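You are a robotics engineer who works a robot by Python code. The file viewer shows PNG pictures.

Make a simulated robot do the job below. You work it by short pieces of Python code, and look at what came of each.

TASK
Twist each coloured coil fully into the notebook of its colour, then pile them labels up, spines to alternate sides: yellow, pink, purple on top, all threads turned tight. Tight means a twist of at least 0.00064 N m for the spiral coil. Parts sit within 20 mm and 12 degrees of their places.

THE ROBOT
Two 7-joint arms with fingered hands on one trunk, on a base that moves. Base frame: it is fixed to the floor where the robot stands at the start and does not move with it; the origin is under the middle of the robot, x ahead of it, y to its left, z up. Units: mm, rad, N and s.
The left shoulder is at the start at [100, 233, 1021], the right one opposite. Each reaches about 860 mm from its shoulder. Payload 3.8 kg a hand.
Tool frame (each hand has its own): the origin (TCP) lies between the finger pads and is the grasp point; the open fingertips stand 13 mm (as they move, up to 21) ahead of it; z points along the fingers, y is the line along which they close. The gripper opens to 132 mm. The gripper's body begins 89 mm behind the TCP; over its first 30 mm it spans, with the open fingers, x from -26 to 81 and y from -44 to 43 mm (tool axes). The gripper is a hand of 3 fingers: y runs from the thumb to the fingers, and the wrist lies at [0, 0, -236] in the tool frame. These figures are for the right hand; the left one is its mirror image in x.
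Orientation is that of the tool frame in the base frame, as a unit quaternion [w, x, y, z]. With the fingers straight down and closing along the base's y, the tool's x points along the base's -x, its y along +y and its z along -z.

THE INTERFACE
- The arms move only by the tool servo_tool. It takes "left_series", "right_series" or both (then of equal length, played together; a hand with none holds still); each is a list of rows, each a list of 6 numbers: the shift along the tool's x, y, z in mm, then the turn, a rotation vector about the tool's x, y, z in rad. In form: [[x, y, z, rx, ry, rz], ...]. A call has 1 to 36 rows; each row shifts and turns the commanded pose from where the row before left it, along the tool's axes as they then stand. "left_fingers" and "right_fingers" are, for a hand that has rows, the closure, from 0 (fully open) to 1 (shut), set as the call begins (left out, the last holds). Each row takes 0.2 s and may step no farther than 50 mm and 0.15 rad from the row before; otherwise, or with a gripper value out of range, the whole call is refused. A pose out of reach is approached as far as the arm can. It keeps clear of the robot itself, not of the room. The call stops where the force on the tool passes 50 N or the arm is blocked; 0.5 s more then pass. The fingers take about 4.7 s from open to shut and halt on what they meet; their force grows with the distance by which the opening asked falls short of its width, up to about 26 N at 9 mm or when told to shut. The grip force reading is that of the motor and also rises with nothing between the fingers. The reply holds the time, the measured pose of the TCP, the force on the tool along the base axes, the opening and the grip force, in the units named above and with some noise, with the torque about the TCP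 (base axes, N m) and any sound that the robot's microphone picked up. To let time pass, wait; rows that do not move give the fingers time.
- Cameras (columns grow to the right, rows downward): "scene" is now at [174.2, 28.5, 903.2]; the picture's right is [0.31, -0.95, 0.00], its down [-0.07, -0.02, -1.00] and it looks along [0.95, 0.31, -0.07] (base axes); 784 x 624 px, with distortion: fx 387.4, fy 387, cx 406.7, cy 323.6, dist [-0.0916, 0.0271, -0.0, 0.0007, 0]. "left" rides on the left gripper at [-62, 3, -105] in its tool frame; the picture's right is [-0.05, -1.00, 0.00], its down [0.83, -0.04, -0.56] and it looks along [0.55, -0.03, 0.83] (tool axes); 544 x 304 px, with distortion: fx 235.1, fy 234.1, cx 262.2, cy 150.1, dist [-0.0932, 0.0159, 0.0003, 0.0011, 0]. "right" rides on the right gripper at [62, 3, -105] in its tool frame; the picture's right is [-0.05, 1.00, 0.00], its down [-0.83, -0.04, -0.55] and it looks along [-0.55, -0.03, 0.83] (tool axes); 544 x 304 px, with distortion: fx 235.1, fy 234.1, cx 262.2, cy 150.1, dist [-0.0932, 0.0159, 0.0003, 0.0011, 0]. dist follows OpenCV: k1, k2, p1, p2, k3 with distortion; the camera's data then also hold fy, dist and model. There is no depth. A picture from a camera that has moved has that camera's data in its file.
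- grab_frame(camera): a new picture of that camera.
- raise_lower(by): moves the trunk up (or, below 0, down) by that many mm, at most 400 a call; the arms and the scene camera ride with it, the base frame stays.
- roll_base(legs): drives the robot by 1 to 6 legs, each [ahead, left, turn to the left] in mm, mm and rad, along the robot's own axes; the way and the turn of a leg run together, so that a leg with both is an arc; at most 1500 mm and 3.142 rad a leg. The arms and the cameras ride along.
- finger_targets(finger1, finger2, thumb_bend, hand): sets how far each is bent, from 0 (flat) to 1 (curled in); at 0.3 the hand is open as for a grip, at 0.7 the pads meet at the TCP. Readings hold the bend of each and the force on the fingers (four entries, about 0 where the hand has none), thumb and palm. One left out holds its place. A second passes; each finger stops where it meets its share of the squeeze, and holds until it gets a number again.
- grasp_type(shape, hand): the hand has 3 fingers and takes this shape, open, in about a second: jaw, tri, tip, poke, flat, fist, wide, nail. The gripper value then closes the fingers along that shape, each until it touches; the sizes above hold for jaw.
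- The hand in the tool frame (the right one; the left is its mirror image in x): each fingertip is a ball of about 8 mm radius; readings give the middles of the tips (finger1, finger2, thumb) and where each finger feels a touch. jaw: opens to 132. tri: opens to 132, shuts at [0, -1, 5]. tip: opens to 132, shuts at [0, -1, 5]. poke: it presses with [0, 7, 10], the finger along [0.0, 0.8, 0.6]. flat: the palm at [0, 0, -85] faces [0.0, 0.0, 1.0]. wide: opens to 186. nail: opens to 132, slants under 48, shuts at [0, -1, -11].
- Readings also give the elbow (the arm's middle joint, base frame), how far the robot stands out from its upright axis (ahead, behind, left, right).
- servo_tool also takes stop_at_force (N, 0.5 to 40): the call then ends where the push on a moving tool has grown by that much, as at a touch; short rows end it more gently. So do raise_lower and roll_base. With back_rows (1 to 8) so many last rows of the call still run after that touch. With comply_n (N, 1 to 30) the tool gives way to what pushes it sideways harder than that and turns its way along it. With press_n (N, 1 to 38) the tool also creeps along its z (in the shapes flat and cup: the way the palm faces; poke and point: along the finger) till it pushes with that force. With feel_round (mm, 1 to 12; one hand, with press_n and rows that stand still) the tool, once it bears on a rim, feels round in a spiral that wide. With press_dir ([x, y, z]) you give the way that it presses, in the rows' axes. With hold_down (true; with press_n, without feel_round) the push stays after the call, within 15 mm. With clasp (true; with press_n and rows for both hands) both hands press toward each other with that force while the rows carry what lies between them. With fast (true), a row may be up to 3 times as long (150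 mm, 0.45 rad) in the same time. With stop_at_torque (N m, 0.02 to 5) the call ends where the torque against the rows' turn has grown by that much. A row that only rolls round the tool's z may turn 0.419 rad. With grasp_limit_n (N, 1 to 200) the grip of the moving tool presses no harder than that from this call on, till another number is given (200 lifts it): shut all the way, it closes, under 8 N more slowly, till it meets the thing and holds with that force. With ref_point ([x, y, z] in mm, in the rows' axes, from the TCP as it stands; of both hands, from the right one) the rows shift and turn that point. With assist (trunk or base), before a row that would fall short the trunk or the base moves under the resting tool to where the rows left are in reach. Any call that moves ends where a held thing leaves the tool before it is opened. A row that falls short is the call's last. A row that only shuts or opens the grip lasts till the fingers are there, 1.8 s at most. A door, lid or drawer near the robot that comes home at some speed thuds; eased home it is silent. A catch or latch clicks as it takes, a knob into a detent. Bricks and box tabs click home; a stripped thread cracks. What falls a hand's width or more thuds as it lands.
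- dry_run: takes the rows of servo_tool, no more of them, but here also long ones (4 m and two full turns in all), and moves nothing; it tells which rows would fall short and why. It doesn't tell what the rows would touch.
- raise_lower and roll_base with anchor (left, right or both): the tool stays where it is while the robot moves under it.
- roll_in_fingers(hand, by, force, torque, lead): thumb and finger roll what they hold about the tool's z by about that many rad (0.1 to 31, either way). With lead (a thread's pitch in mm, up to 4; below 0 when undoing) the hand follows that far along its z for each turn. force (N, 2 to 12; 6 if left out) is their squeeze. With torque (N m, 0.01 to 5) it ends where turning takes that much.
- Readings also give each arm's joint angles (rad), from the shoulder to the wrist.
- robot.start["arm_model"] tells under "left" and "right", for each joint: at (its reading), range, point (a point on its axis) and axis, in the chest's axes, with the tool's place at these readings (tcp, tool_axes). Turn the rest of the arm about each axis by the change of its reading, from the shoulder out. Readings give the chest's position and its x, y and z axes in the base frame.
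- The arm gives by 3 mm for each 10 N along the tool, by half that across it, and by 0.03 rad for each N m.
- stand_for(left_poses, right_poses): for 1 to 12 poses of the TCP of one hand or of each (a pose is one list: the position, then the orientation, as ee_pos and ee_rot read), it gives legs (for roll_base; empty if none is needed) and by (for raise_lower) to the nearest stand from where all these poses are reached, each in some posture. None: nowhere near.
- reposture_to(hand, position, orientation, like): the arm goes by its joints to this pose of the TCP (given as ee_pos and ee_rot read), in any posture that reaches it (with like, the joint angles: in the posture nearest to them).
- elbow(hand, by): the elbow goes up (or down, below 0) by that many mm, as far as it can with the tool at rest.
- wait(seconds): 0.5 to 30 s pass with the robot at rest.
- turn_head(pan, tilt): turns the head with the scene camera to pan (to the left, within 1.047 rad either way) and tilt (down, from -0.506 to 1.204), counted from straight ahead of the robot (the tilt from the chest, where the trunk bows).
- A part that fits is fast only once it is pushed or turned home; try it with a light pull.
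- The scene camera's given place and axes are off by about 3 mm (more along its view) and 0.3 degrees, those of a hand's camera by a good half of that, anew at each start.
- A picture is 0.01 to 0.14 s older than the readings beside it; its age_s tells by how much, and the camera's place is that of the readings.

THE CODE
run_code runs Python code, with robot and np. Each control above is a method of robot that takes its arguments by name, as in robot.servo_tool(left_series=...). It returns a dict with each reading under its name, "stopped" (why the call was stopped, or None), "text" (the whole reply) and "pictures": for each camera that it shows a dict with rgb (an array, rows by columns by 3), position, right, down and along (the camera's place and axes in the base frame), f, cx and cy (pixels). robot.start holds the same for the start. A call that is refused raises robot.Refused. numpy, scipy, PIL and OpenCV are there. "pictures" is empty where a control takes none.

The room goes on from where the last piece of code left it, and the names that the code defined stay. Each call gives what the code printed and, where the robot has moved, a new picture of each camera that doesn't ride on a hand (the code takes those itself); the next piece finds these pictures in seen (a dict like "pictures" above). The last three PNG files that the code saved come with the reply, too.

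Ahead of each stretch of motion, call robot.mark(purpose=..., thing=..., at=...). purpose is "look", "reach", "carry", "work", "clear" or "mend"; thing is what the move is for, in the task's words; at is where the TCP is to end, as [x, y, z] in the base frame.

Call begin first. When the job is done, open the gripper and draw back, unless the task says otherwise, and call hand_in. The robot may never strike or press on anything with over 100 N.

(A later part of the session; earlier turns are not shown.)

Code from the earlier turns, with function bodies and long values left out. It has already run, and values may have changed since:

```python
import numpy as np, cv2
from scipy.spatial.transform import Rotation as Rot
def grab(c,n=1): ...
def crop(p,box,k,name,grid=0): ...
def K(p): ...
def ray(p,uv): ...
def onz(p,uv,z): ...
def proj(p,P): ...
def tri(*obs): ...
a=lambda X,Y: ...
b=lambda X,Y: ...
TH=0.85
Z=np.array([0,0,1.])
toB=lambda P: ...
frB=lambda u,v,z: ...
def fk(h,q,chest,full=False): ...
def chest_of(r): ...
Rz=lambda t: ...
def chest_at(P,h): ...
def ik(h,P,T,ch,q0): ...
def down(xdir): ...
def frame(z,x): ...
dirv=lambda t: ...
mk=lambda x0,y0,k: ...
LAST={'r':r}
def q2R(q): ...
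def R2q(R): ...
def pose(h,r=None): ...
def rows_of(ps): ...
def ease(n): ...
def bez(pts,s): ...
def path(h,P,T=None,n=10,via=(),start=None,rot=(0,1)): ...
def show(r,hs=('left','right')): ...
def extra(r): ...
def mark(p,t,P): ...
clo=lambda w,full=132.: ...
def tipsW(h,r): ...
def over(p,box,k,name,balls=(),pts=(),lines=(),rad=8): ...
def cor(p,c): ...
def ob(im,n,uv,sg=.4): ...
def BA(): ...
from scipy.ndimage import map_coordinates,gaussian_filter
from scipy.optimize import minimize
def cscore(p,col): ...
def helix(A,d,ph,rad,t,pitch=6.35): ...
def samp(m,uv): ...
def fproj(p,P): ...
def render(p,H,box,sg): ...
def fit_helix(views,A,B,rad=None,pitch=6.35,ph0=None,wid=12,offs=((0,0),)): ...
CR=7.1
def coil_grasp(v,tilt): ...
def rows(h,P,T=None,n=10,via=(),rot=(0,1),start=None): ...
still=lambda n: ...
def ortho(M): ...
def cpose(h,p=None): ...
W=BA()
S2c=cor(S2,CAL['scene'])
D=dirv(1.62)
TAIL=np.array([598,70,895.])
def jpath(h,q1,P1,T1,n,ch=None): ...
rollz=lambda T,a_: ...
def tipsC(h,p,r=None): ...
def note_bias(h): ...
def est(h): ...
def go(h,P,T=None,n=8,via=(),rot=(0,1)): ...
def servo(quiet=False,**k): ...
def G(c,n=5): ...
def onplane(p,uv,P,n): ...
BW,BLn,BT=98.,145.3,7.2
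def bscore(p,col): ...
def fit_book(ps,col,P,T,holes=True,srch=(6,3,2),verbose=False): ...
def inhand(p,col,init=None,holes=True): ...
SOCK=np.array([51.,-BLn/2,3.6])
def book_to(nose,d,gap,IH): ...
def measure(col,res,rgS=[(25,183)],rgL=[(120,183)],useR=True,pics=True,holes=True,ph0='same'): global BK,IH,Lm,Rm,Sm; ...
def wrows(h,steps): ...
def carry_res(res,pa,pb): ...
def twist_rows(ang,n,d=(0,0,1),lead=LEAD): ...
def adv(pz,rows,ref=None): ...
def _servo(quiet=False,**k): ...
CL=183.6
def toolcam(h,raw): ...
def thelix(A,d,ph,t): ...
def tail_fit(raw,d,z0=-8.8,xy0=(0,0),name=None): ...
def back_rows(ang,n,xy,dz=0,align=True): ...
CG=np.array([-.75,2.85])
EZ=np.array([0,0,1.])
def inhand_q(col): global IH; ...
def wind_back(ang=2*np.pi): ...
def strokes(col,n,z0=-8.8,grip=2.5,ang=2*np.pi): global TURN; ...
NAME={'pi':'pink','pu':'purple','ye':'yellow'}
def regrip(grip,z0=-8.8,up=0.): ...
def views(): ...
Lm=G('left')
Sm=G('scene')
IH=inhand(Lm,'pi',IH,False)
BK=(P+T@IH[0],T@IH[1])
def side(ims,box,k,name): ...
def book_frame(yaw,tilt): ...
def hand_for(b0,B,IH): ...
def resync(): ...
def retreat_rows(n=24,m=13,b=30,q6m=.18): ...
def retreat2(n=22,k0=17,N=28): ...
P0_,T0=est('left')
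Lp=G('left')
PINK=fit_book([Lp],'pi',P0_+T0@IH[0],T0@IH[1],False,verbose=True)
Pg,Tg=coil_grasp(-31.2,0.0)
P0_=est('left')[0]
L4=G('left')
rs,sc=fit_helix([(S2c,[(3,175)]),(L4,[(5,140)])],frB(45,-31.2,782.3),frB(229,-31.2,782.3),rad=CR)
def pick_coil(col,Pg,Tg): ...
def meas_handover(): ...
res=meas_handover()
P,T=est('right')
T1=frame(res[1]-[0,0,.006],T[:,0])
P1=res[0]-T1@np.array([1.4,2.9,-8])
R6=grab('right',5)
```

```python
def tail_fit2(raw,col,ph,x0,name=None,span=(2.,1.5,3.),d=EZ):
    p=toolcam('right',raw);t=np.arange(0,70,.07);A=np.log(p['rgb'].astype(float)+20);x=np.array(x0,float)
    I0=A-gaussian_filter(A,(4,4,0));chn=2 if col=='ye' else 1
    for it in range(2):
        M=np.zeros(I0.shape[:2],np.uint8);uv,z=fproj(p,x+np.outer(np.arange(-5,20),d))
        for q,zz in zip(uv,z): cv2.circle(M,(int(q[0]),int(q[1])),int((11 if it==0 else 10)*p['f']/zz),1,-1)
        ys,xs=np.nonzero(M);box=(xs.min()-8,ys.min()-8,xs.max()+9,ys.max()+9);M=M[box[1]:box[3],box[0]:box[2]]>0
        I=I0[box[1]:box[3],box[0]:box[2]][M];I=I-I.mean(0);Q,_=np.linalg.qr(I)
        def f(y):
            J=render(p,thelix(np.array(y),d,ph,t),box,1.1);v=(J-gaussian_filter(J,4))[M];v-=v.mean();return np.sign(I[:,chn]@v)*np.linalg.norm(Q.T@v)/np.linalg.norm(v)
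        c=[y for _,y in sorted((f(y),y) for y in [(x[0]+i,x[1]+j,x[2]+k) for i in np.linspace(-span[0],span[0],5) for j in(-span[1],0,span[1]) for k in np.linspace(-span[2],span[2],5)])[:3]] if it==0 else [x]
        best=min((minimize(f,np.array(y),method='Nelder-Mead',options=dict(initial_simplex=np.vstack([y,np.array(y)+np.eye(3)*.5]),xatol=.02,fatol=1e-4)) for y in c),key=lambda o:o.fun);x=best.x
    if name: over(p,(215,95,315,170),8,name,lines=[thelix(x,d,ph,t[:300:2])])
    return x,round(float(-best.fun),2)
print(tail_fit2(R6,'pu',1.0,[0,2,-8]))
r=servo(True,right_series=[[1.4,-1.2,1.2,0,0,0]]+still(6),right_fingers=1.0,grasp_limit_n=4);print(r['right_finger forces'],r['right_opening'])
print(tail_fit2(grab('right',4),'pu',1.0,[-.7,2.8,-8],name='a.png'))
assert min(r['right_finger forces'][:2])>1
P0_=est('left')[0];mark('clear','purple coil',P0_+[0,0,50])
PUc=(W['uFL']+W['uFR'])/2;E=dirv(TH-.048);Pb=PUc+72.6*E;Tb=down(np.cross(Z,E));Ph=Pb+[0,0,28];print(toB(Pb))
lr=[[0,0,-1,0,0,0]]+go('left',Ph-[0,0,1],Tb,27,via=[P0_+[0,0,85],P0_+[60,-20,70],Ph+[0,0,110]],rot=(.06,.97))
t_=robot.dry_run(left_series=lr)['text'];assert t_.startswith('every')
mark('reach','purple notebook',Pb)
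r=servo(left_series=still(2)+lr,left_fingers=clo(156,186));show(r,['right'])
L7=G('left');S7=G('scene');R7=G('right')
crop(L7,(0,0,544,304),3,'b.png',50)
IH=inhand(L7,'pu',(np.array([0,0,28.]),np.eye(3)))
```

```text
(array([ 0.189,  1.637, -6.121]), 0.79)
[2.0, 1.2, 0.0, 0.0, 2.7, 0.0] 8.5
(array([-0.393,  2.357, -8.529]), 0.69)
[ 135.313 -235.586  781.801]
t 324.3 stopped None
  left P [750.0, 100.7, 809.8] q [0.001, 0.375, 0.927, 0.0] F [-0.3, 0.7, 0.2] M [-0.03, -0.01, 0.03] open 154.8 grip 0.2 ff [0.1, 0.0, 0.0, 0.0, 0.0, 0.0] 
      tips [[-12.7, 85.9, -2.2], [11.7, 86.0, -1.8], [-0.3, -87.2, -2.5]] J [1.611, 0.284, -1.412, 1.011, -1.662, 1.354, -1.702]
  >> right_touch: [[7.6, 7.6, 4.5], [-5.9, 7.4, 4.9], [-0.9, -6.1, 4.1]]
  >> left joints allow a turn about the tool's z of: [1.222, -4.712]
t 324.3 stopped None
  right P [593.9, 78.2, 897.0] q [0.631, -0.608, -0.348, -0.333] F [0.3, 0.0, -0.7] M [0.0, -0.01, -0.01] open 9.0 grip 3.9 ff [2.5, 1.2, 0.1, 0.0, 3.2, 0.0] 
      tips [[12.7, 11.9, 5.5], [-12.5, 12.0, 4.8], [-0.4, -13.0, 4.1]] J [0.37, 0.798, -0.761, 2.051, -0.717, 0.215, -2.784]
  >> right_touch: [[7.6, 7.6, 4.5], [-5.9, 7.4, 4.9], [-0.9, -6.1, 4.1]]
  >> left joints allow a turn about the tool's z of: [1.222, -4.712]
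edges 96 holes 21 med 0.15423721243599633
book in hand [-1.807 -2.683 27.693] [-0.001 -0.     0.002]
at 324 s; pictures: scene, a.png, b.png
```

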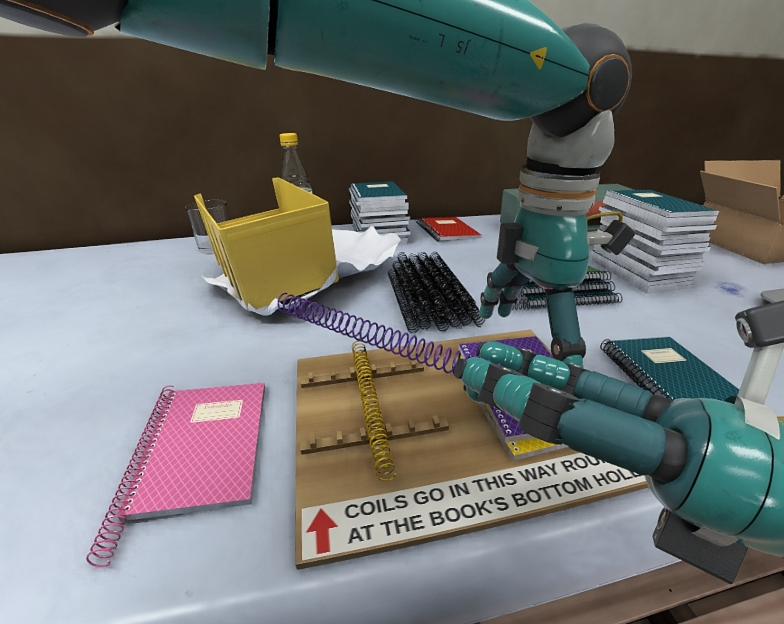

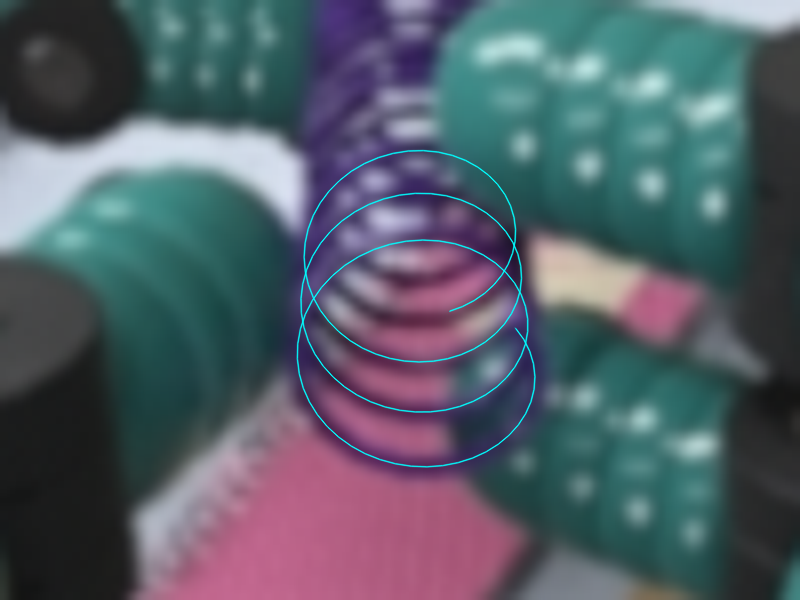

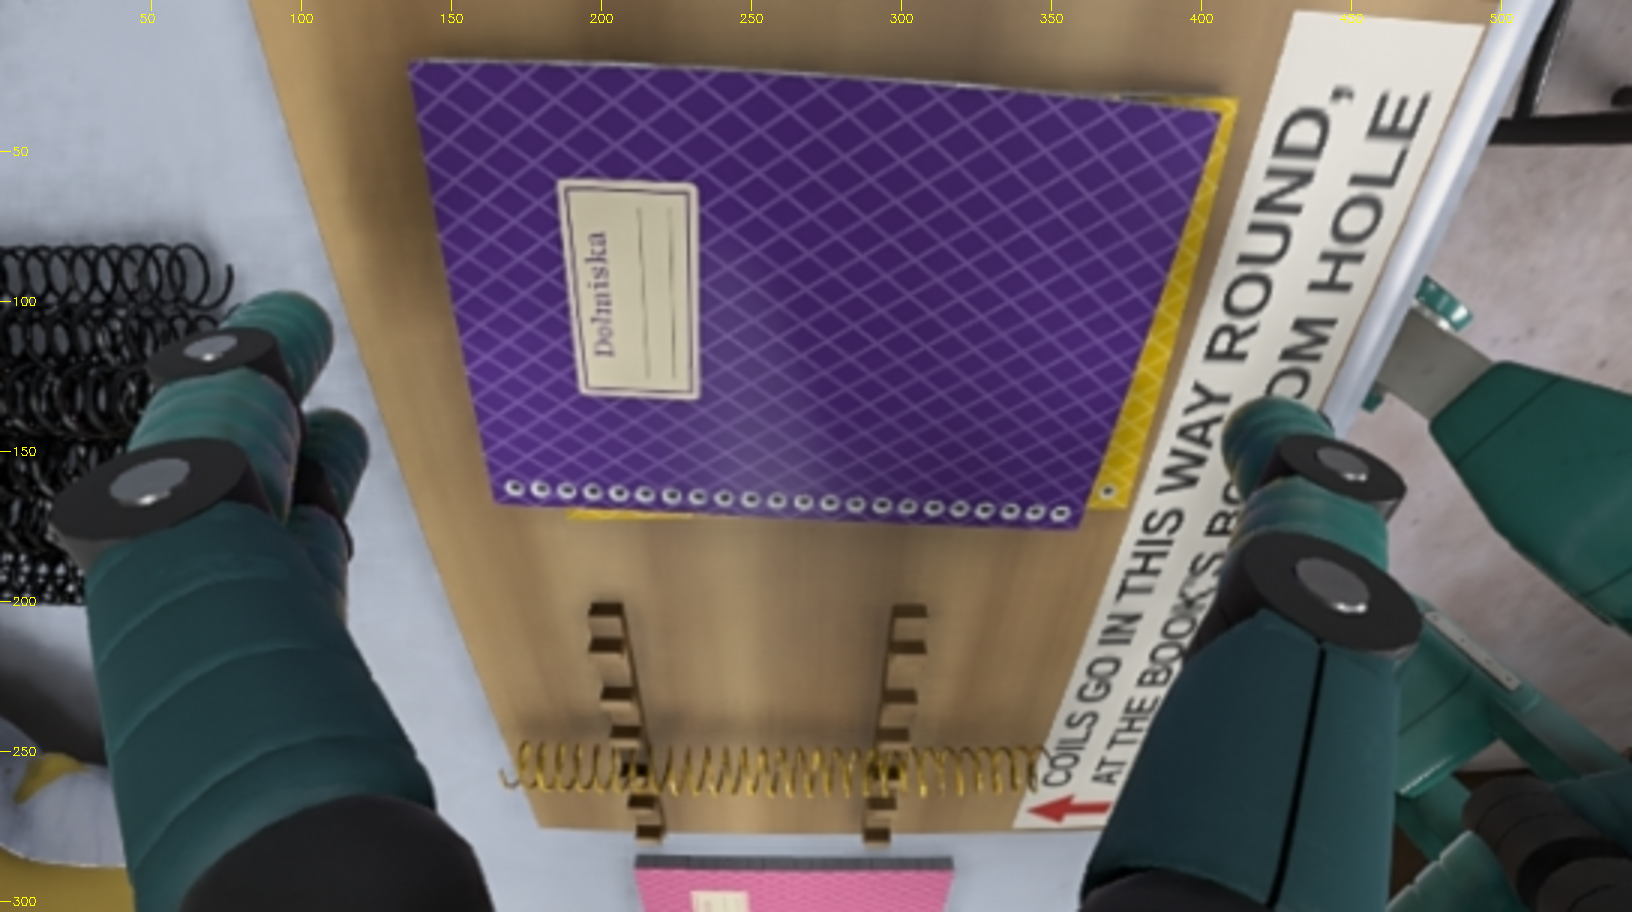

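```python
P,T=L7['est']['left'];c=mk(0,0,3)
for n,uv in [('yFR',(1239,101)),('yFL',(1127,510))]: print(n,T.T@(onz(L7,c(*uv),774.8)-P)-IH[0])
Pb=P+T@(IH[0]+[.7,0,0]);Tb2=Tb@Rot.from_rotvec([0.015,0,0]).as_matrix();Tb3=Tb@Rot.from_rotvec([-0.005,0,0]).as_matrix()
Pg=Pb-12*E-2.2*Z
l1=go('left',Pb+[0,0,-.5],Tb2,7);l2=rows_of(path('left',Pg,Tb3,5,start=(Pb+[0,0,-.5],Tb2)))
mark('reach','purple notebook',Pg)
r=servo(left_series=l1+l2,left_fingers=clo(151,186))
IH=inhand(G('left'),'pu',(np.array([0,2,-2.]),np.eye(3)))
r=servo(left_series=still(5),left_fingers=clo(130,186),grasp_limit_n=12)
L8=G('left');crop(L8,(0,0,544,304),3,'a.png',50);IH=inhand(L8,'pu',(np.array([0,-.5,-2.]),np.eye(3)))
```

```text
yFR [-50.705 -79.503   7.555]
yFL [ 47.952 -88.276   7.398]
t 327.2 stopped None
  left P [740.7, 87.8, 779.1] q [0.001, 0.375, 0.927, 0.0] F [0.0, 1.0, 0.1] M [0.01, 0.01, 0.0] open 149.4 grip 0.1 ff [0.1, 0.1, 0.2, 0.1, 0.1, 0.0] 
      tips [[-12.1, 84.3, -1.2], [12.2, 83.4, -0.1], [-0.5, -84.8, -1.2]] J [1.573, 0.251, -1.44, 1.007, -1.691, 1.312, -1.674]
  >> right_touch: [[7.6, 6.9, 5.2], [-5.3, 6.4, 5.6], [-0.9, -5.7, 4.3]]
  >> left joints allow a turn about the tool's z of: [1.222, -4.712]
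edges 96 holes 21 med 0.15355646512978693
book in hand [ 0.194  2.798 -1.961] [-0.002  0.002 -0.007]
t 328.7 stopped None
  left P [740.8, 88.0, 779.4] q [0.001, 0.375, 0.927, 0.001] F [0.4, 0.5, 3.1] M [0.11, -0.08, 0.01] open 142.1 grip 12.0 ff [6.1, 6.4, 0.0, 0.0, 11.6, 0.0] 
      tips [[-12.0, 80.4, 2.1], [12.2, 79.6, 2.8], [-1.1, -77.5, 2.5]] J [1.573, 0.251, -1.442, 1.009, -1.693, 1.311, -1.672]
  >> left_mean force: [0.37, 0.49, 1.86]
  >> left_touch: [[-11.6, 74.7, 1.3], [11.2, 72.8, -0.7], [-0.2, -71.9, -1.2]]
  >> right_mean force: [0.03, -0.06, -0.19]
  >> right_touch: [[8.4, 7.2, 4.6], [-6.0, 6.6, 5.9], [-1.7, -6.6, 3.6]]
  >> left joints allow a turn about the tool's z of: [1.222, -4.712]
edges 86 holes 19 med 0.14010721912194413
book in hand [-0.142  0.699 -1.546] [-0.001  0.001 -0.007]
at 329 s; pictures: scene, a.png
```

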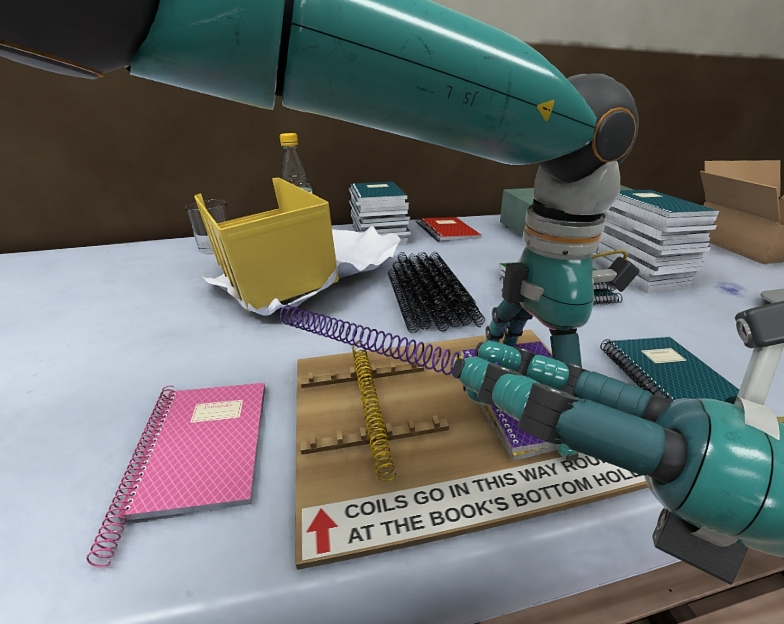

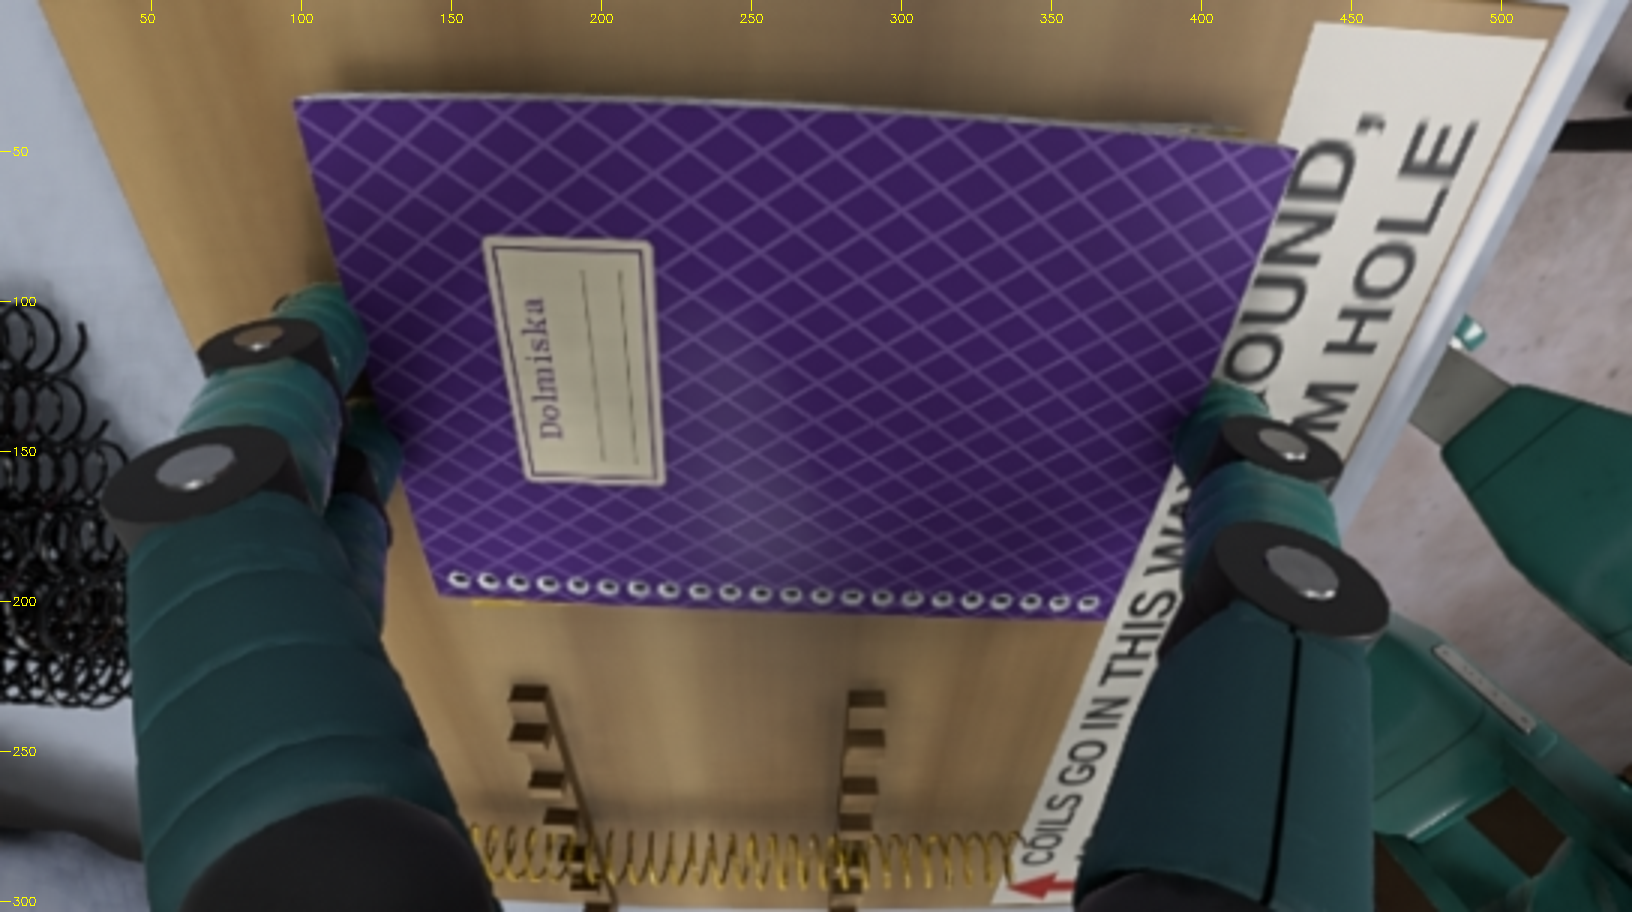

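```python
Sa=grab('scene');Ra=grab('right')
mark('mend','purple coil',est('right')[0])
r=servo(right_series=still(2),right_fingers=1.0,grasp_limit_n=6.5)
Sb=G('scene');Rb=G('right')
side([S7,Sa,Sb],(270,280,400,370),4,'a.png');side([R7,Ra,Rb],(215,40,315,170),5,'b.png')
```

```text
t 329.5 stopped None
  right P [593.7, 78.2, 897.0] q [0.631, -0.608, -0.348, -0.333] F [-0.2, 0.7, -0.2] M [0.0, 0.0, 0.03] open 8.3 grip 4.9 ff [2.8, 1.8, 0.0, 0.1, 3.9, 0.1] 
      tips [[12.0, 12.1, 4.9], [-11.5, 11.0, 5.0], [0.3, -12.7, 3.5]] J [0.37, 0.796, -0.761, 2.051, -0.717, 0.215, -2.784]
  >> left_mean force: [0.05, 0.71, 2.75]
  >> left_touch: [[-11.1, 74.3, 1.2], [10.8, 73.5, -1.4], [-0.3, -71.2, -0.4]]
  >> right_mean force: [-0.39, 0.18, -0.03]
  >> right_touch: [[8.0, 7.1, 6.6], [-5.7, 6.8, 5.9], [-1.6, -6.1, 4.2]]
  >> right joints allow a turn about the tool's z of: [6.283, -0.698]
at 330 s; pictures: scene, a.png, b.png
```

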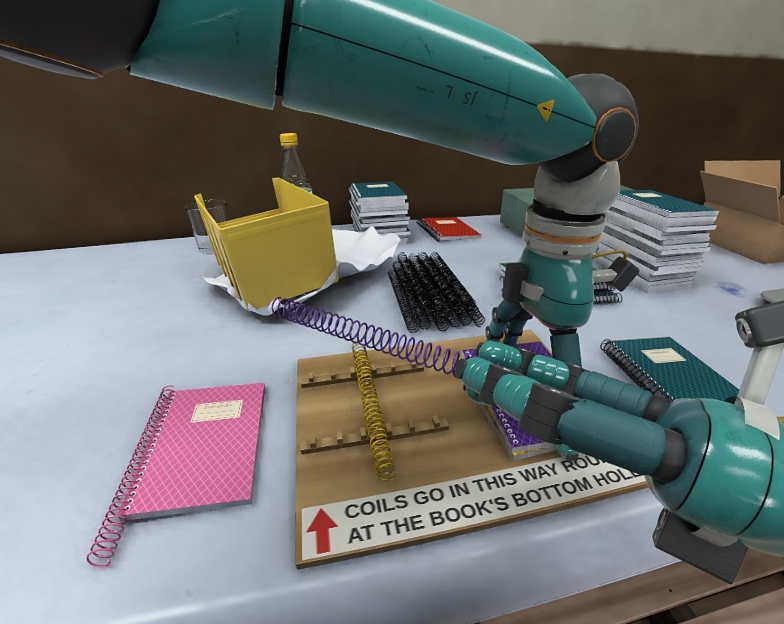

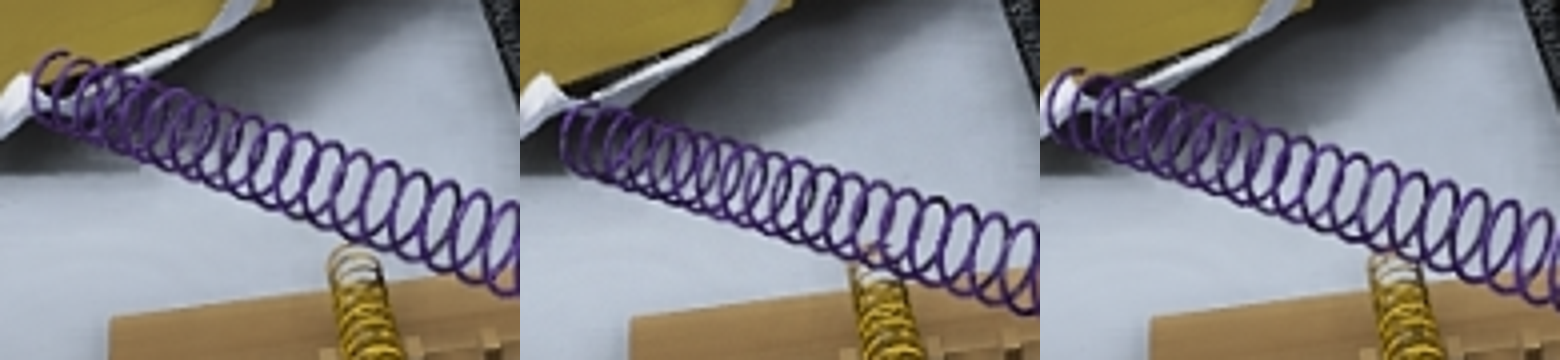

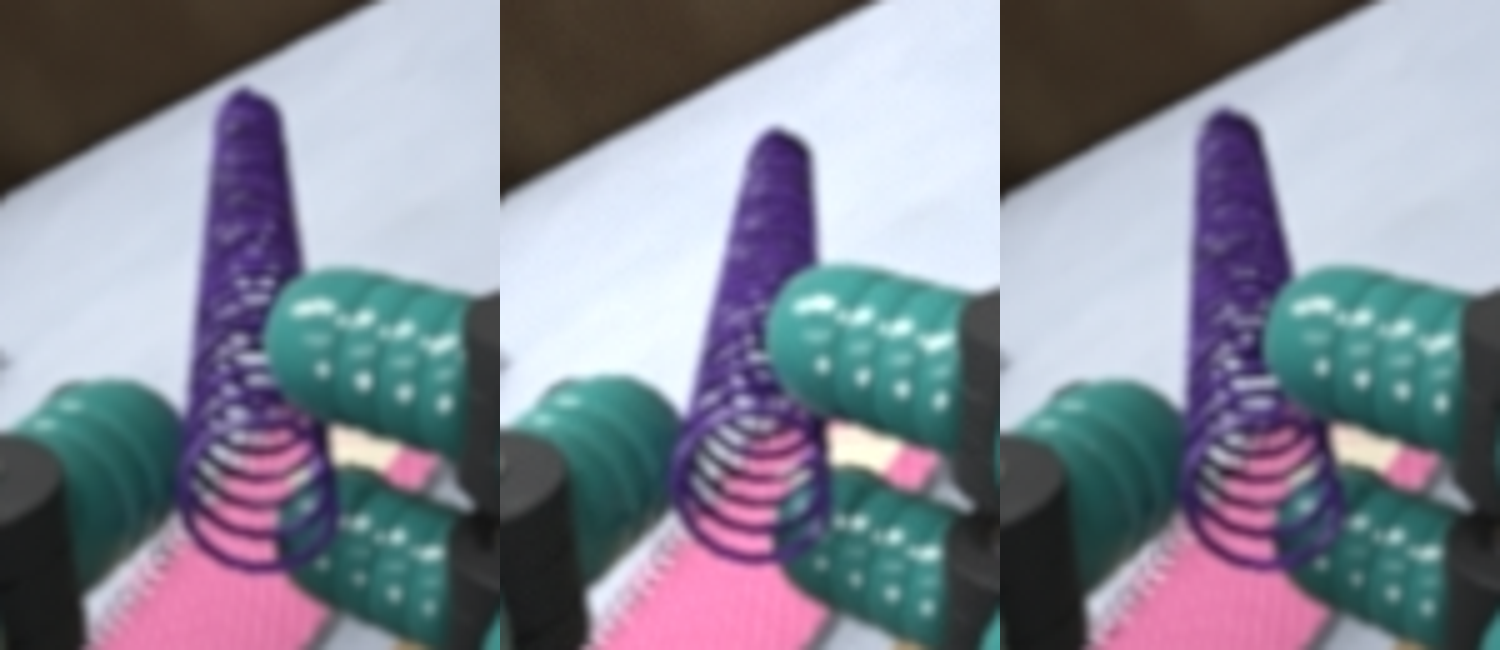

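```python
def find_coil(S,R,A,B,ph):
    best=None
    for dz in(0,-5,-10):
        for dx in(-7,0,7):
            o=fit_helix([(S,[(25,183)]),(R,[(0,60)])],A,B+[dx,0,dz],rad=CR,ph0=ph,wid=14)
            if best is None or o[1].sum()>best[1].sum(): best=o
    return best
P,T=est('right');A=P+T@[0,2.6,-8.5]
res,sc=find_coil(Sb,Rb,A,A+CL*T[:,2],1.5);print(res,sc,T.T@res[1])
nose=res[0]+CL*res[1];P1,T1=book_to(nose,D,10,IH);print(nose,P1)
P0_=est('left')[0];lr=go('left',P1,T1,20,via=[P0_+[0,0,50],P0_+[10,60,125],P1+[80,-5,0]],rot=(.1,1))
mark('carry','purple notebook',P1)
r=servo(left_series=lr);show(r,['right'])
Sb=G('scene');Rb=G('right')
res,sc=find_coil(Sb,Rb,A,A+CL*T[:,2],res[2]);print(res,sc)
res=measure('pu',res,rgL=[(176,183)])
```

```text
(array([596.419,  70.508, 895.506]), array([-0.081,  0.997, -0.009]), 2.083330782699152, 7.1, 6.35) [0.679 0.551] [-0.048 -0.026  0.999]
[581.523 253.496 893.847] [628.285 337.848 895.902]
t 333.9 stopped None
  left P [627.0, 335.8, 897.0] q [0.001, -0.02, 1.0, 0.0] F [0.0, -0.8, -0.7] M [-0.02, 0.03, -0.01] open 141.6 grip 11.9 ff [6.1, 6.1, 0.0, 0.0, 12.1, 0.0] 
      tips [[-11.8, 78.2, 1.9], [12.3, 79.6, 1.6], [-0.7, -78.9, 1.9]] J [1.524, 1.07, -1.309, 1.625, -1.567, 1.431, -1.072]
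  >> left_touch: [[-11.9, 72.6, 0.1], [10.8, 72.9, -0.5], [-0.4, -72.2, -1.3]]
  >> right_touch: [[8.2, 6.7, 5.0], [-6.7, 7.3, 5.2], [-1.3, -6.3, 4.6]]
  >> left joints allow a turn about the tool's z of: [1.92, -4.014]
t 333.9 stopped None
  right P [593.9, 78.2, 897.1] q [0.631, -0.608, -0.348, -0.333] F [-0.5, -1.1, 0.0] M [-0.04, 0.03, 0.04] open 8.3 grip 4.8 ff [2.6, 2.1, 0.0, 0.0, 4.1, 0.0] 
      tips [[12.0, 12.1, 4.9], [-11.5, 11.0, 5.0], [0.3, -12.7, 3.5]] J [0.37, 0.796, -0.761, 2.051, -0.717, 0.215, -2.784]
  >> left_touch: [[-11.9, 72.6, 0.1], [10.8, 72.9, -0.5], [-0.4, -72.2, -1.3]]
  >> right_touch: [[8.2, 6.7, 5.0], [-6.7, 7.3, 5.2], [-1.3, -6.3, 4.6]]
  >> left joints allow a turn about the tool's z of: [1.92, -4.014]
(array([596.21 ,  70.513, 895.807]), array([-0.076,  0.997, -0.024]), 2.107958123715603, 7.1, 6.35) [0.693 0.547]
edges 86 holes 22 med 0.2086038547608417
book in hand [-0.075  0.28  -1.016] [ 0.005  0.014 -0.008]
coil [596.17   70.51  895.805] [-0.076  0.997 -0.019] ph 2.33 [0.689 0.386 0.535]
nose-sock (book frame) [-3.302 -8.095  3.254] tail [  -8.561 -191.598    0.449]
coil in right [ 0.633  2.459 -8.459] [-0.054 -0.016  0.998]
at 334 s; pictures: scene, a.png, b.png, c.png
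```

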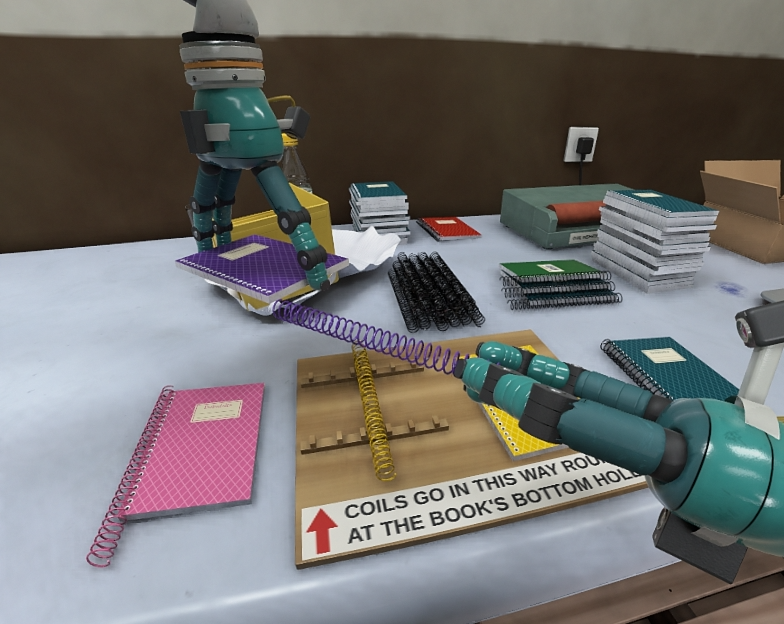

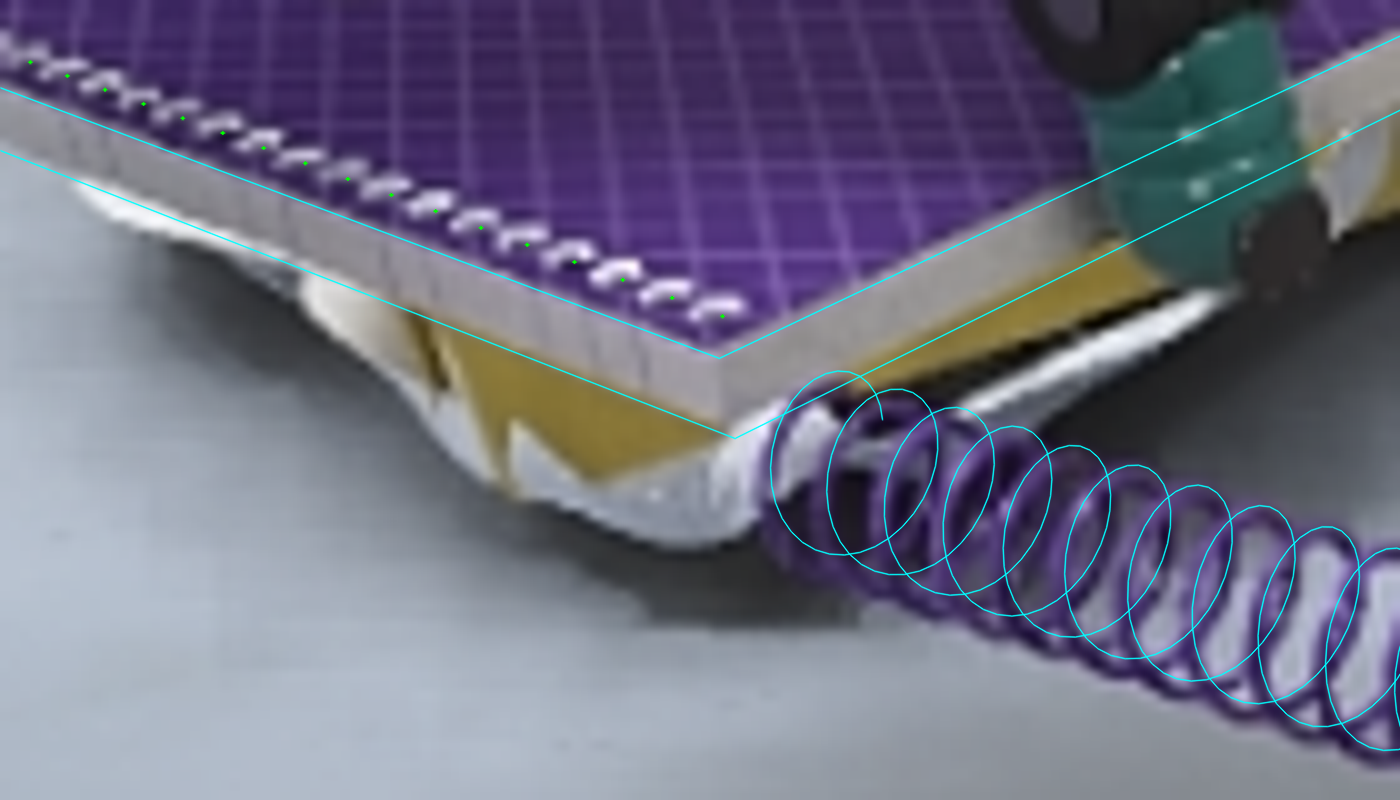

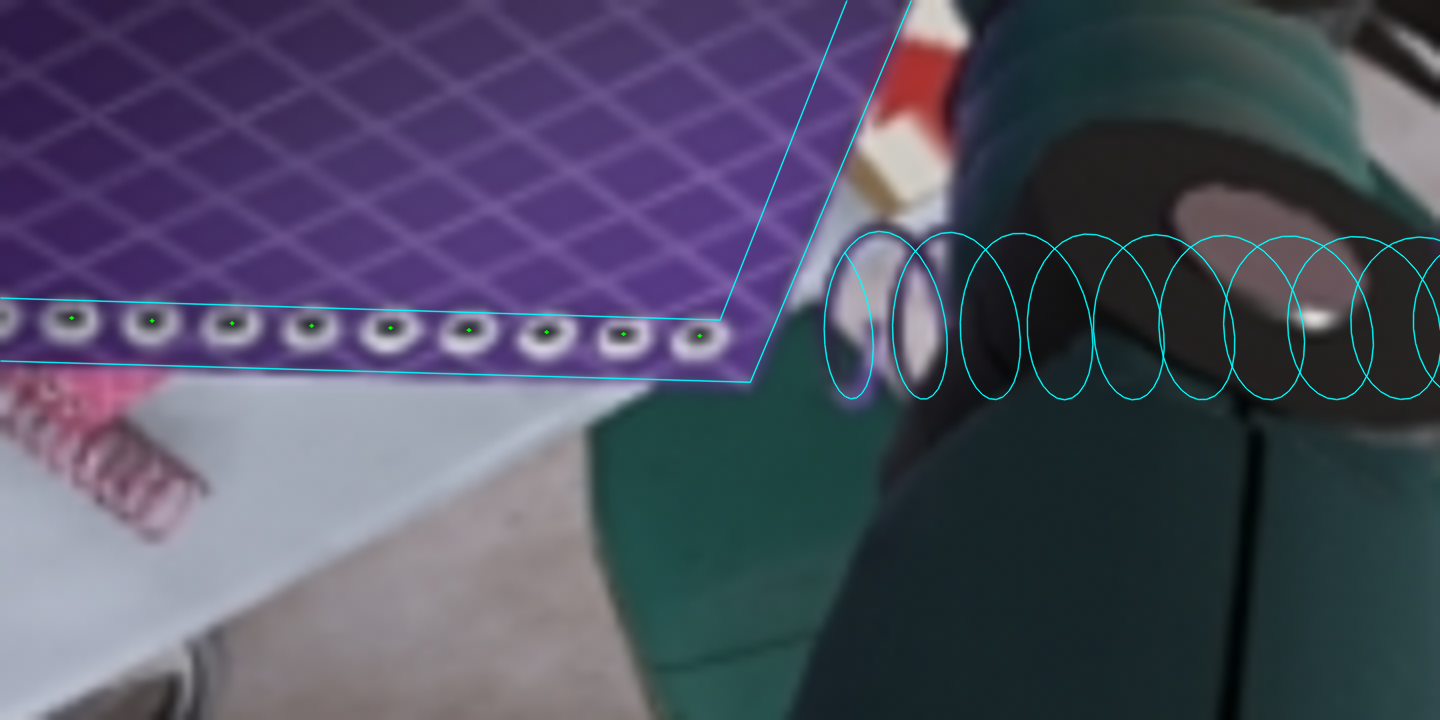

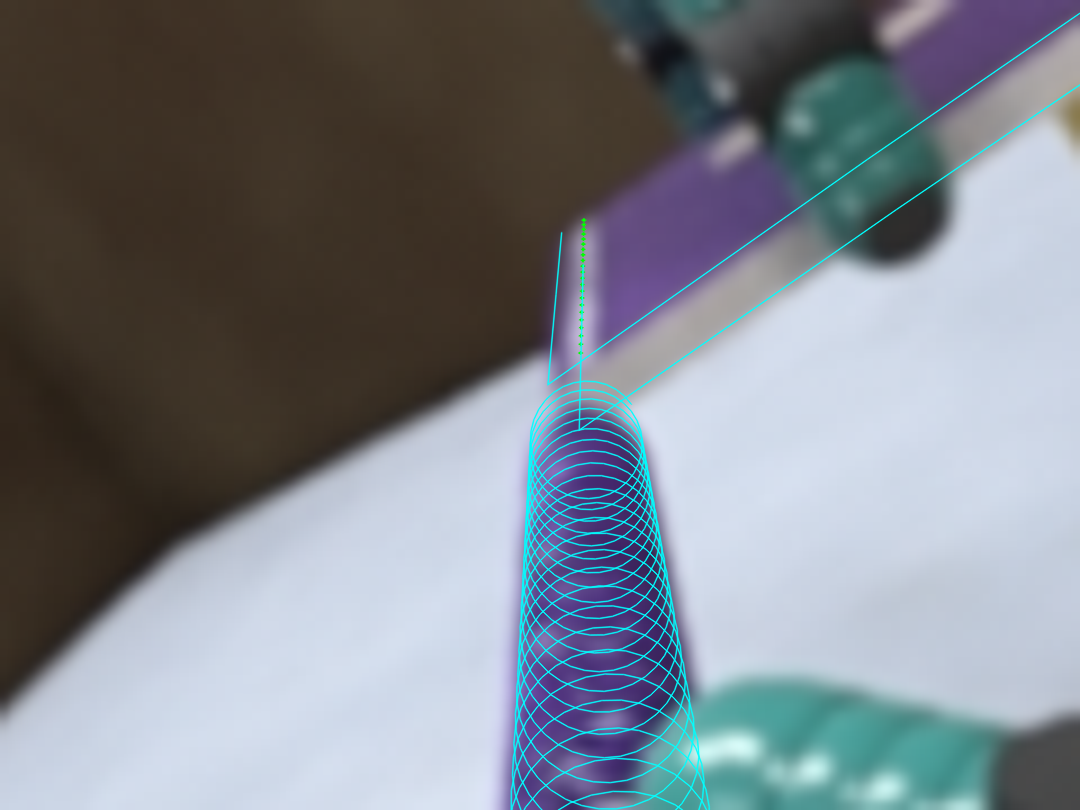

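```python
def refine_nose(col,res,holes=True):
    bs=fit_book([Sm],col,*BK,holes);X0=BK[0]+BK[1]@[49,-72.6,0];X1=bs[0]+bs[1]@[49,-72.6,0]
    dv=X0-Sm['position'];dv/=np.linalg.norm(dv);sh=(X0-X1);sh-=dv*(sh@dv)
    S_=dict(Sm);S_['position']=Sm['position']+sh;best=None
    for k in(-3,-1.5,0,1.5,3):
        o=fit_helix([(S_,[(60,183)]),(S_,[(165,183)]),(Lm,[(179,183)])],res[0],res[0]+CL*res[1]+BK[1]@[k,0,k],rad=7.3,ph0=res[2],wid=11)
        if best is None or o[1].sum()>best[1].sum(): best=o
    rs=best[0];print('shift',sh,best[1],'ph',rs[2]);e=BK[1].T@(rs[0]+CL*rs[1]-BK[0])-SOCK
    print('nose-sock',e,'tail',BK[1].T@(rs[0]-BK[0])-SOCK)
    hl=[helix(*rs[:4],np.arange(0,CL,.2))];bx=[np.array([[49,72.6,z],[49,0,z],[49,-72.6,z],[0,-72.6,z],[-49,-72.6,z]])@BK[1].T+BK[0] for z in(0,BT)]
    for p,nm,w,h_,k in((S_,'a.png',50,30,12),(Lm,'b.png',60,30,10)):
        u,v=proj(p,BK[0]+BK[1]@SOCK)[0].astype(int);over(p,(u-w,v-h_,u+w,v+h_),k,nm,lines=hl+bx)
    return rs,e
rs,e=refine_nose('pu',res)
```

```text
shift [ 0.627 -0.707 -0.559] [0.864 0.687 0.476] ph 3.6513278567511915
nose-sock [-2.545 -8.158  4.861] tail [  -9.111 -191.534   -1.4  ]
at 334 s; pictures: a.png, b.png
```

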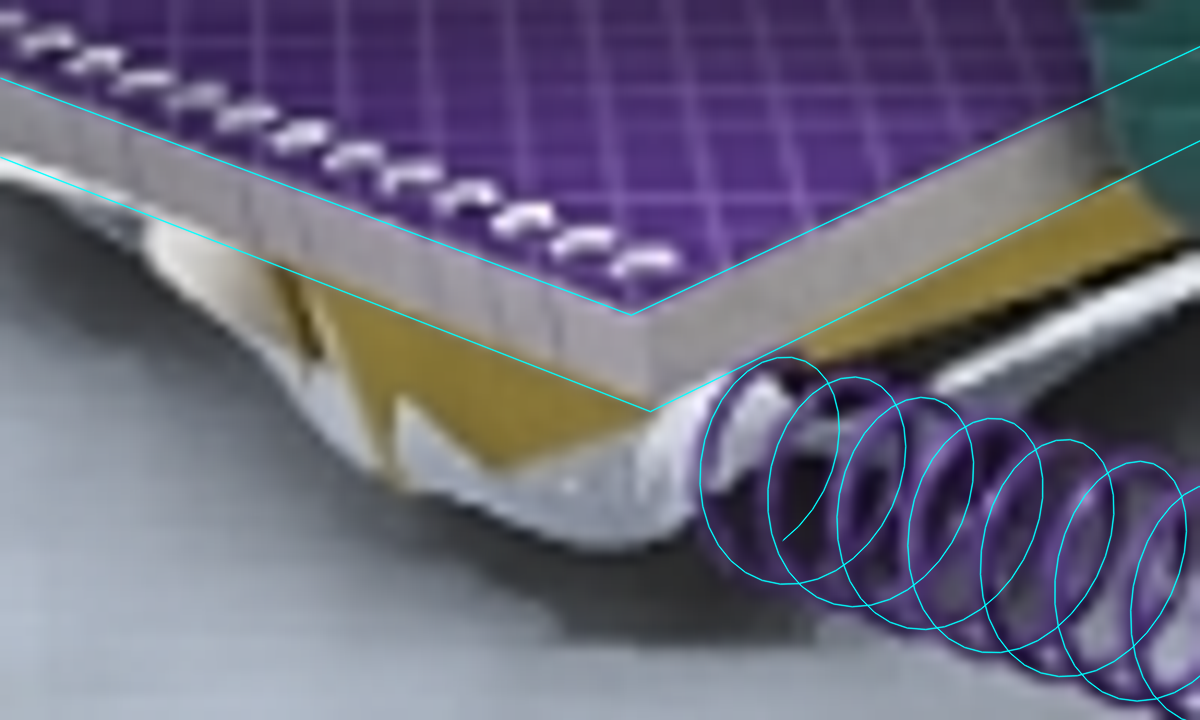

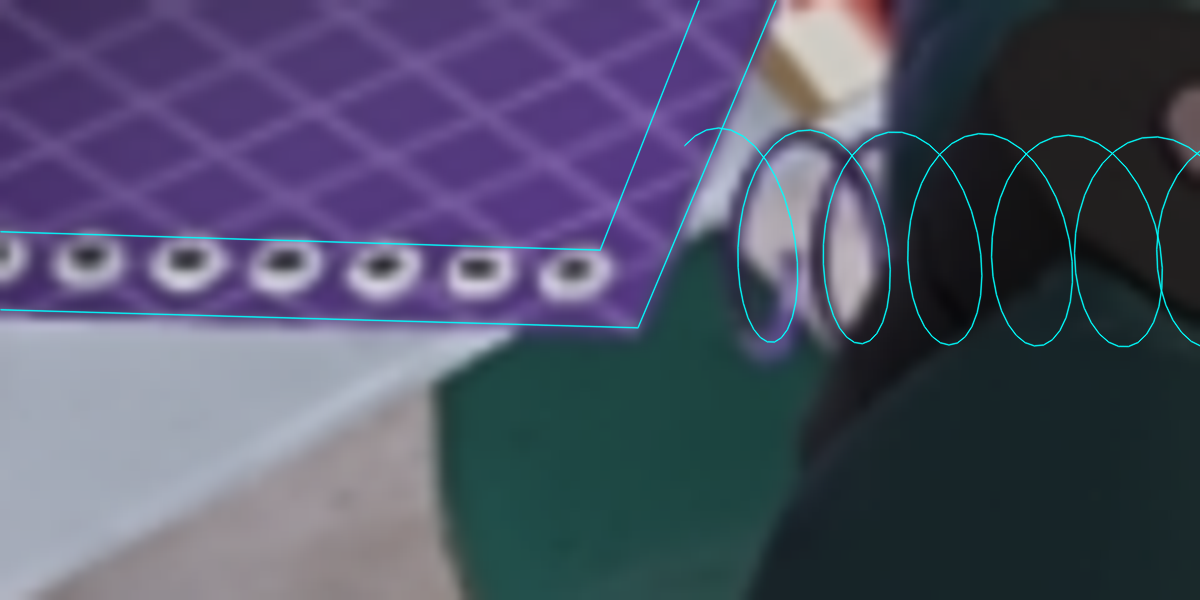

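```python
def set_tail_phase(rs,ph):
    dt=((ph-rs[2]+np.pi)%(2*np.pi)-np.pi)*6.35/2/np.pi;return (rs[0]+dt*rs[1],rs[1],ph,CR,6.35)
def align_pose(rs,y):
    P,T=est('right');d=BK[1][:,1];M=Rot.from_rotvec(np.cross(rs[1],d)).as_matrix();nose=rs[0]+CL*rs[1];tgt=BK[0]+BK[1]@(SOCK+[0,y,0])
    return tgt+M@(P-nose),M@T
rs=set_tail_phase(rs,1.3);rs=(rs[0]+BK[1]@[.4,0,0],)+rs[1:]
pa=est('right');P1,T1=align_pose(rs,-3.5)
mark('work','purple coil',P1+9*D)
r=servo(right_series=go('right',P1,T1,6))
res=measure('pu',carry_res(rs,pa,est('right')),rgL=[(172,183)],pics=0)
rs,e=refine_nose('pu',res)
```

```text
t 335.6 stopped None
  right P [585.4, 85.1, 897.5] q [0.634, -0.605, -0.331, -0.349] F [0.6, -0.4, -0.3] M [-0.01, 0.02, 0.02] open 8.3 grip 4.1 ff [2.6, 2.1, 0.1, 0.1, 3.9, 0.1] 
      tips [[12.0, 12.1, 4.9], [-11.5, 11.0, 5.0], [0.3, -12.7, 3.5]] J [0.279, 0.682, -0.684, 2.058, -1.012, 0.248, -2.583]
  >> left_touch: [[-12.4, 73.0, 0.5], [11.1, 72.7, 0.2], [-0.2, -72.5, -1.0]]
  >> right_touch: [[8.0, 7.5, 4.8], [-6.7, 7.5, 4.8], [-0.6, -6.3, 4.2]]
  >> right joints allow a turn about the tool's z of: [6.283, -0.698]
edges 83 holes 22 med 0.2132023240288845
book in hand [-0.125  0.369 -1.002] [ 0.005  0.013 -0.006]
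coil [588.004  74.603 895.842] [-0.063  0.998 -0.009] ph 1.32 [0.238 0.516 0.599]
nose-sock (book frame) [ 2.803 -3.258  1.35 ] tail [   1.291 -186.85     0.452]
coil in right [  1.737   2.599 -10.763] [-0.084 -0.024  0.996]
shift [ 0.576 -0.625 -0.47 ] [0.841 0.672 0.6  ] ph 0.32605705778389116
nose-sock [ 0.808 -3.241 -0.369] tail [   0.985 -186.84    -0.947]
at 336 s; pictures: scene, a.png, b.png
```

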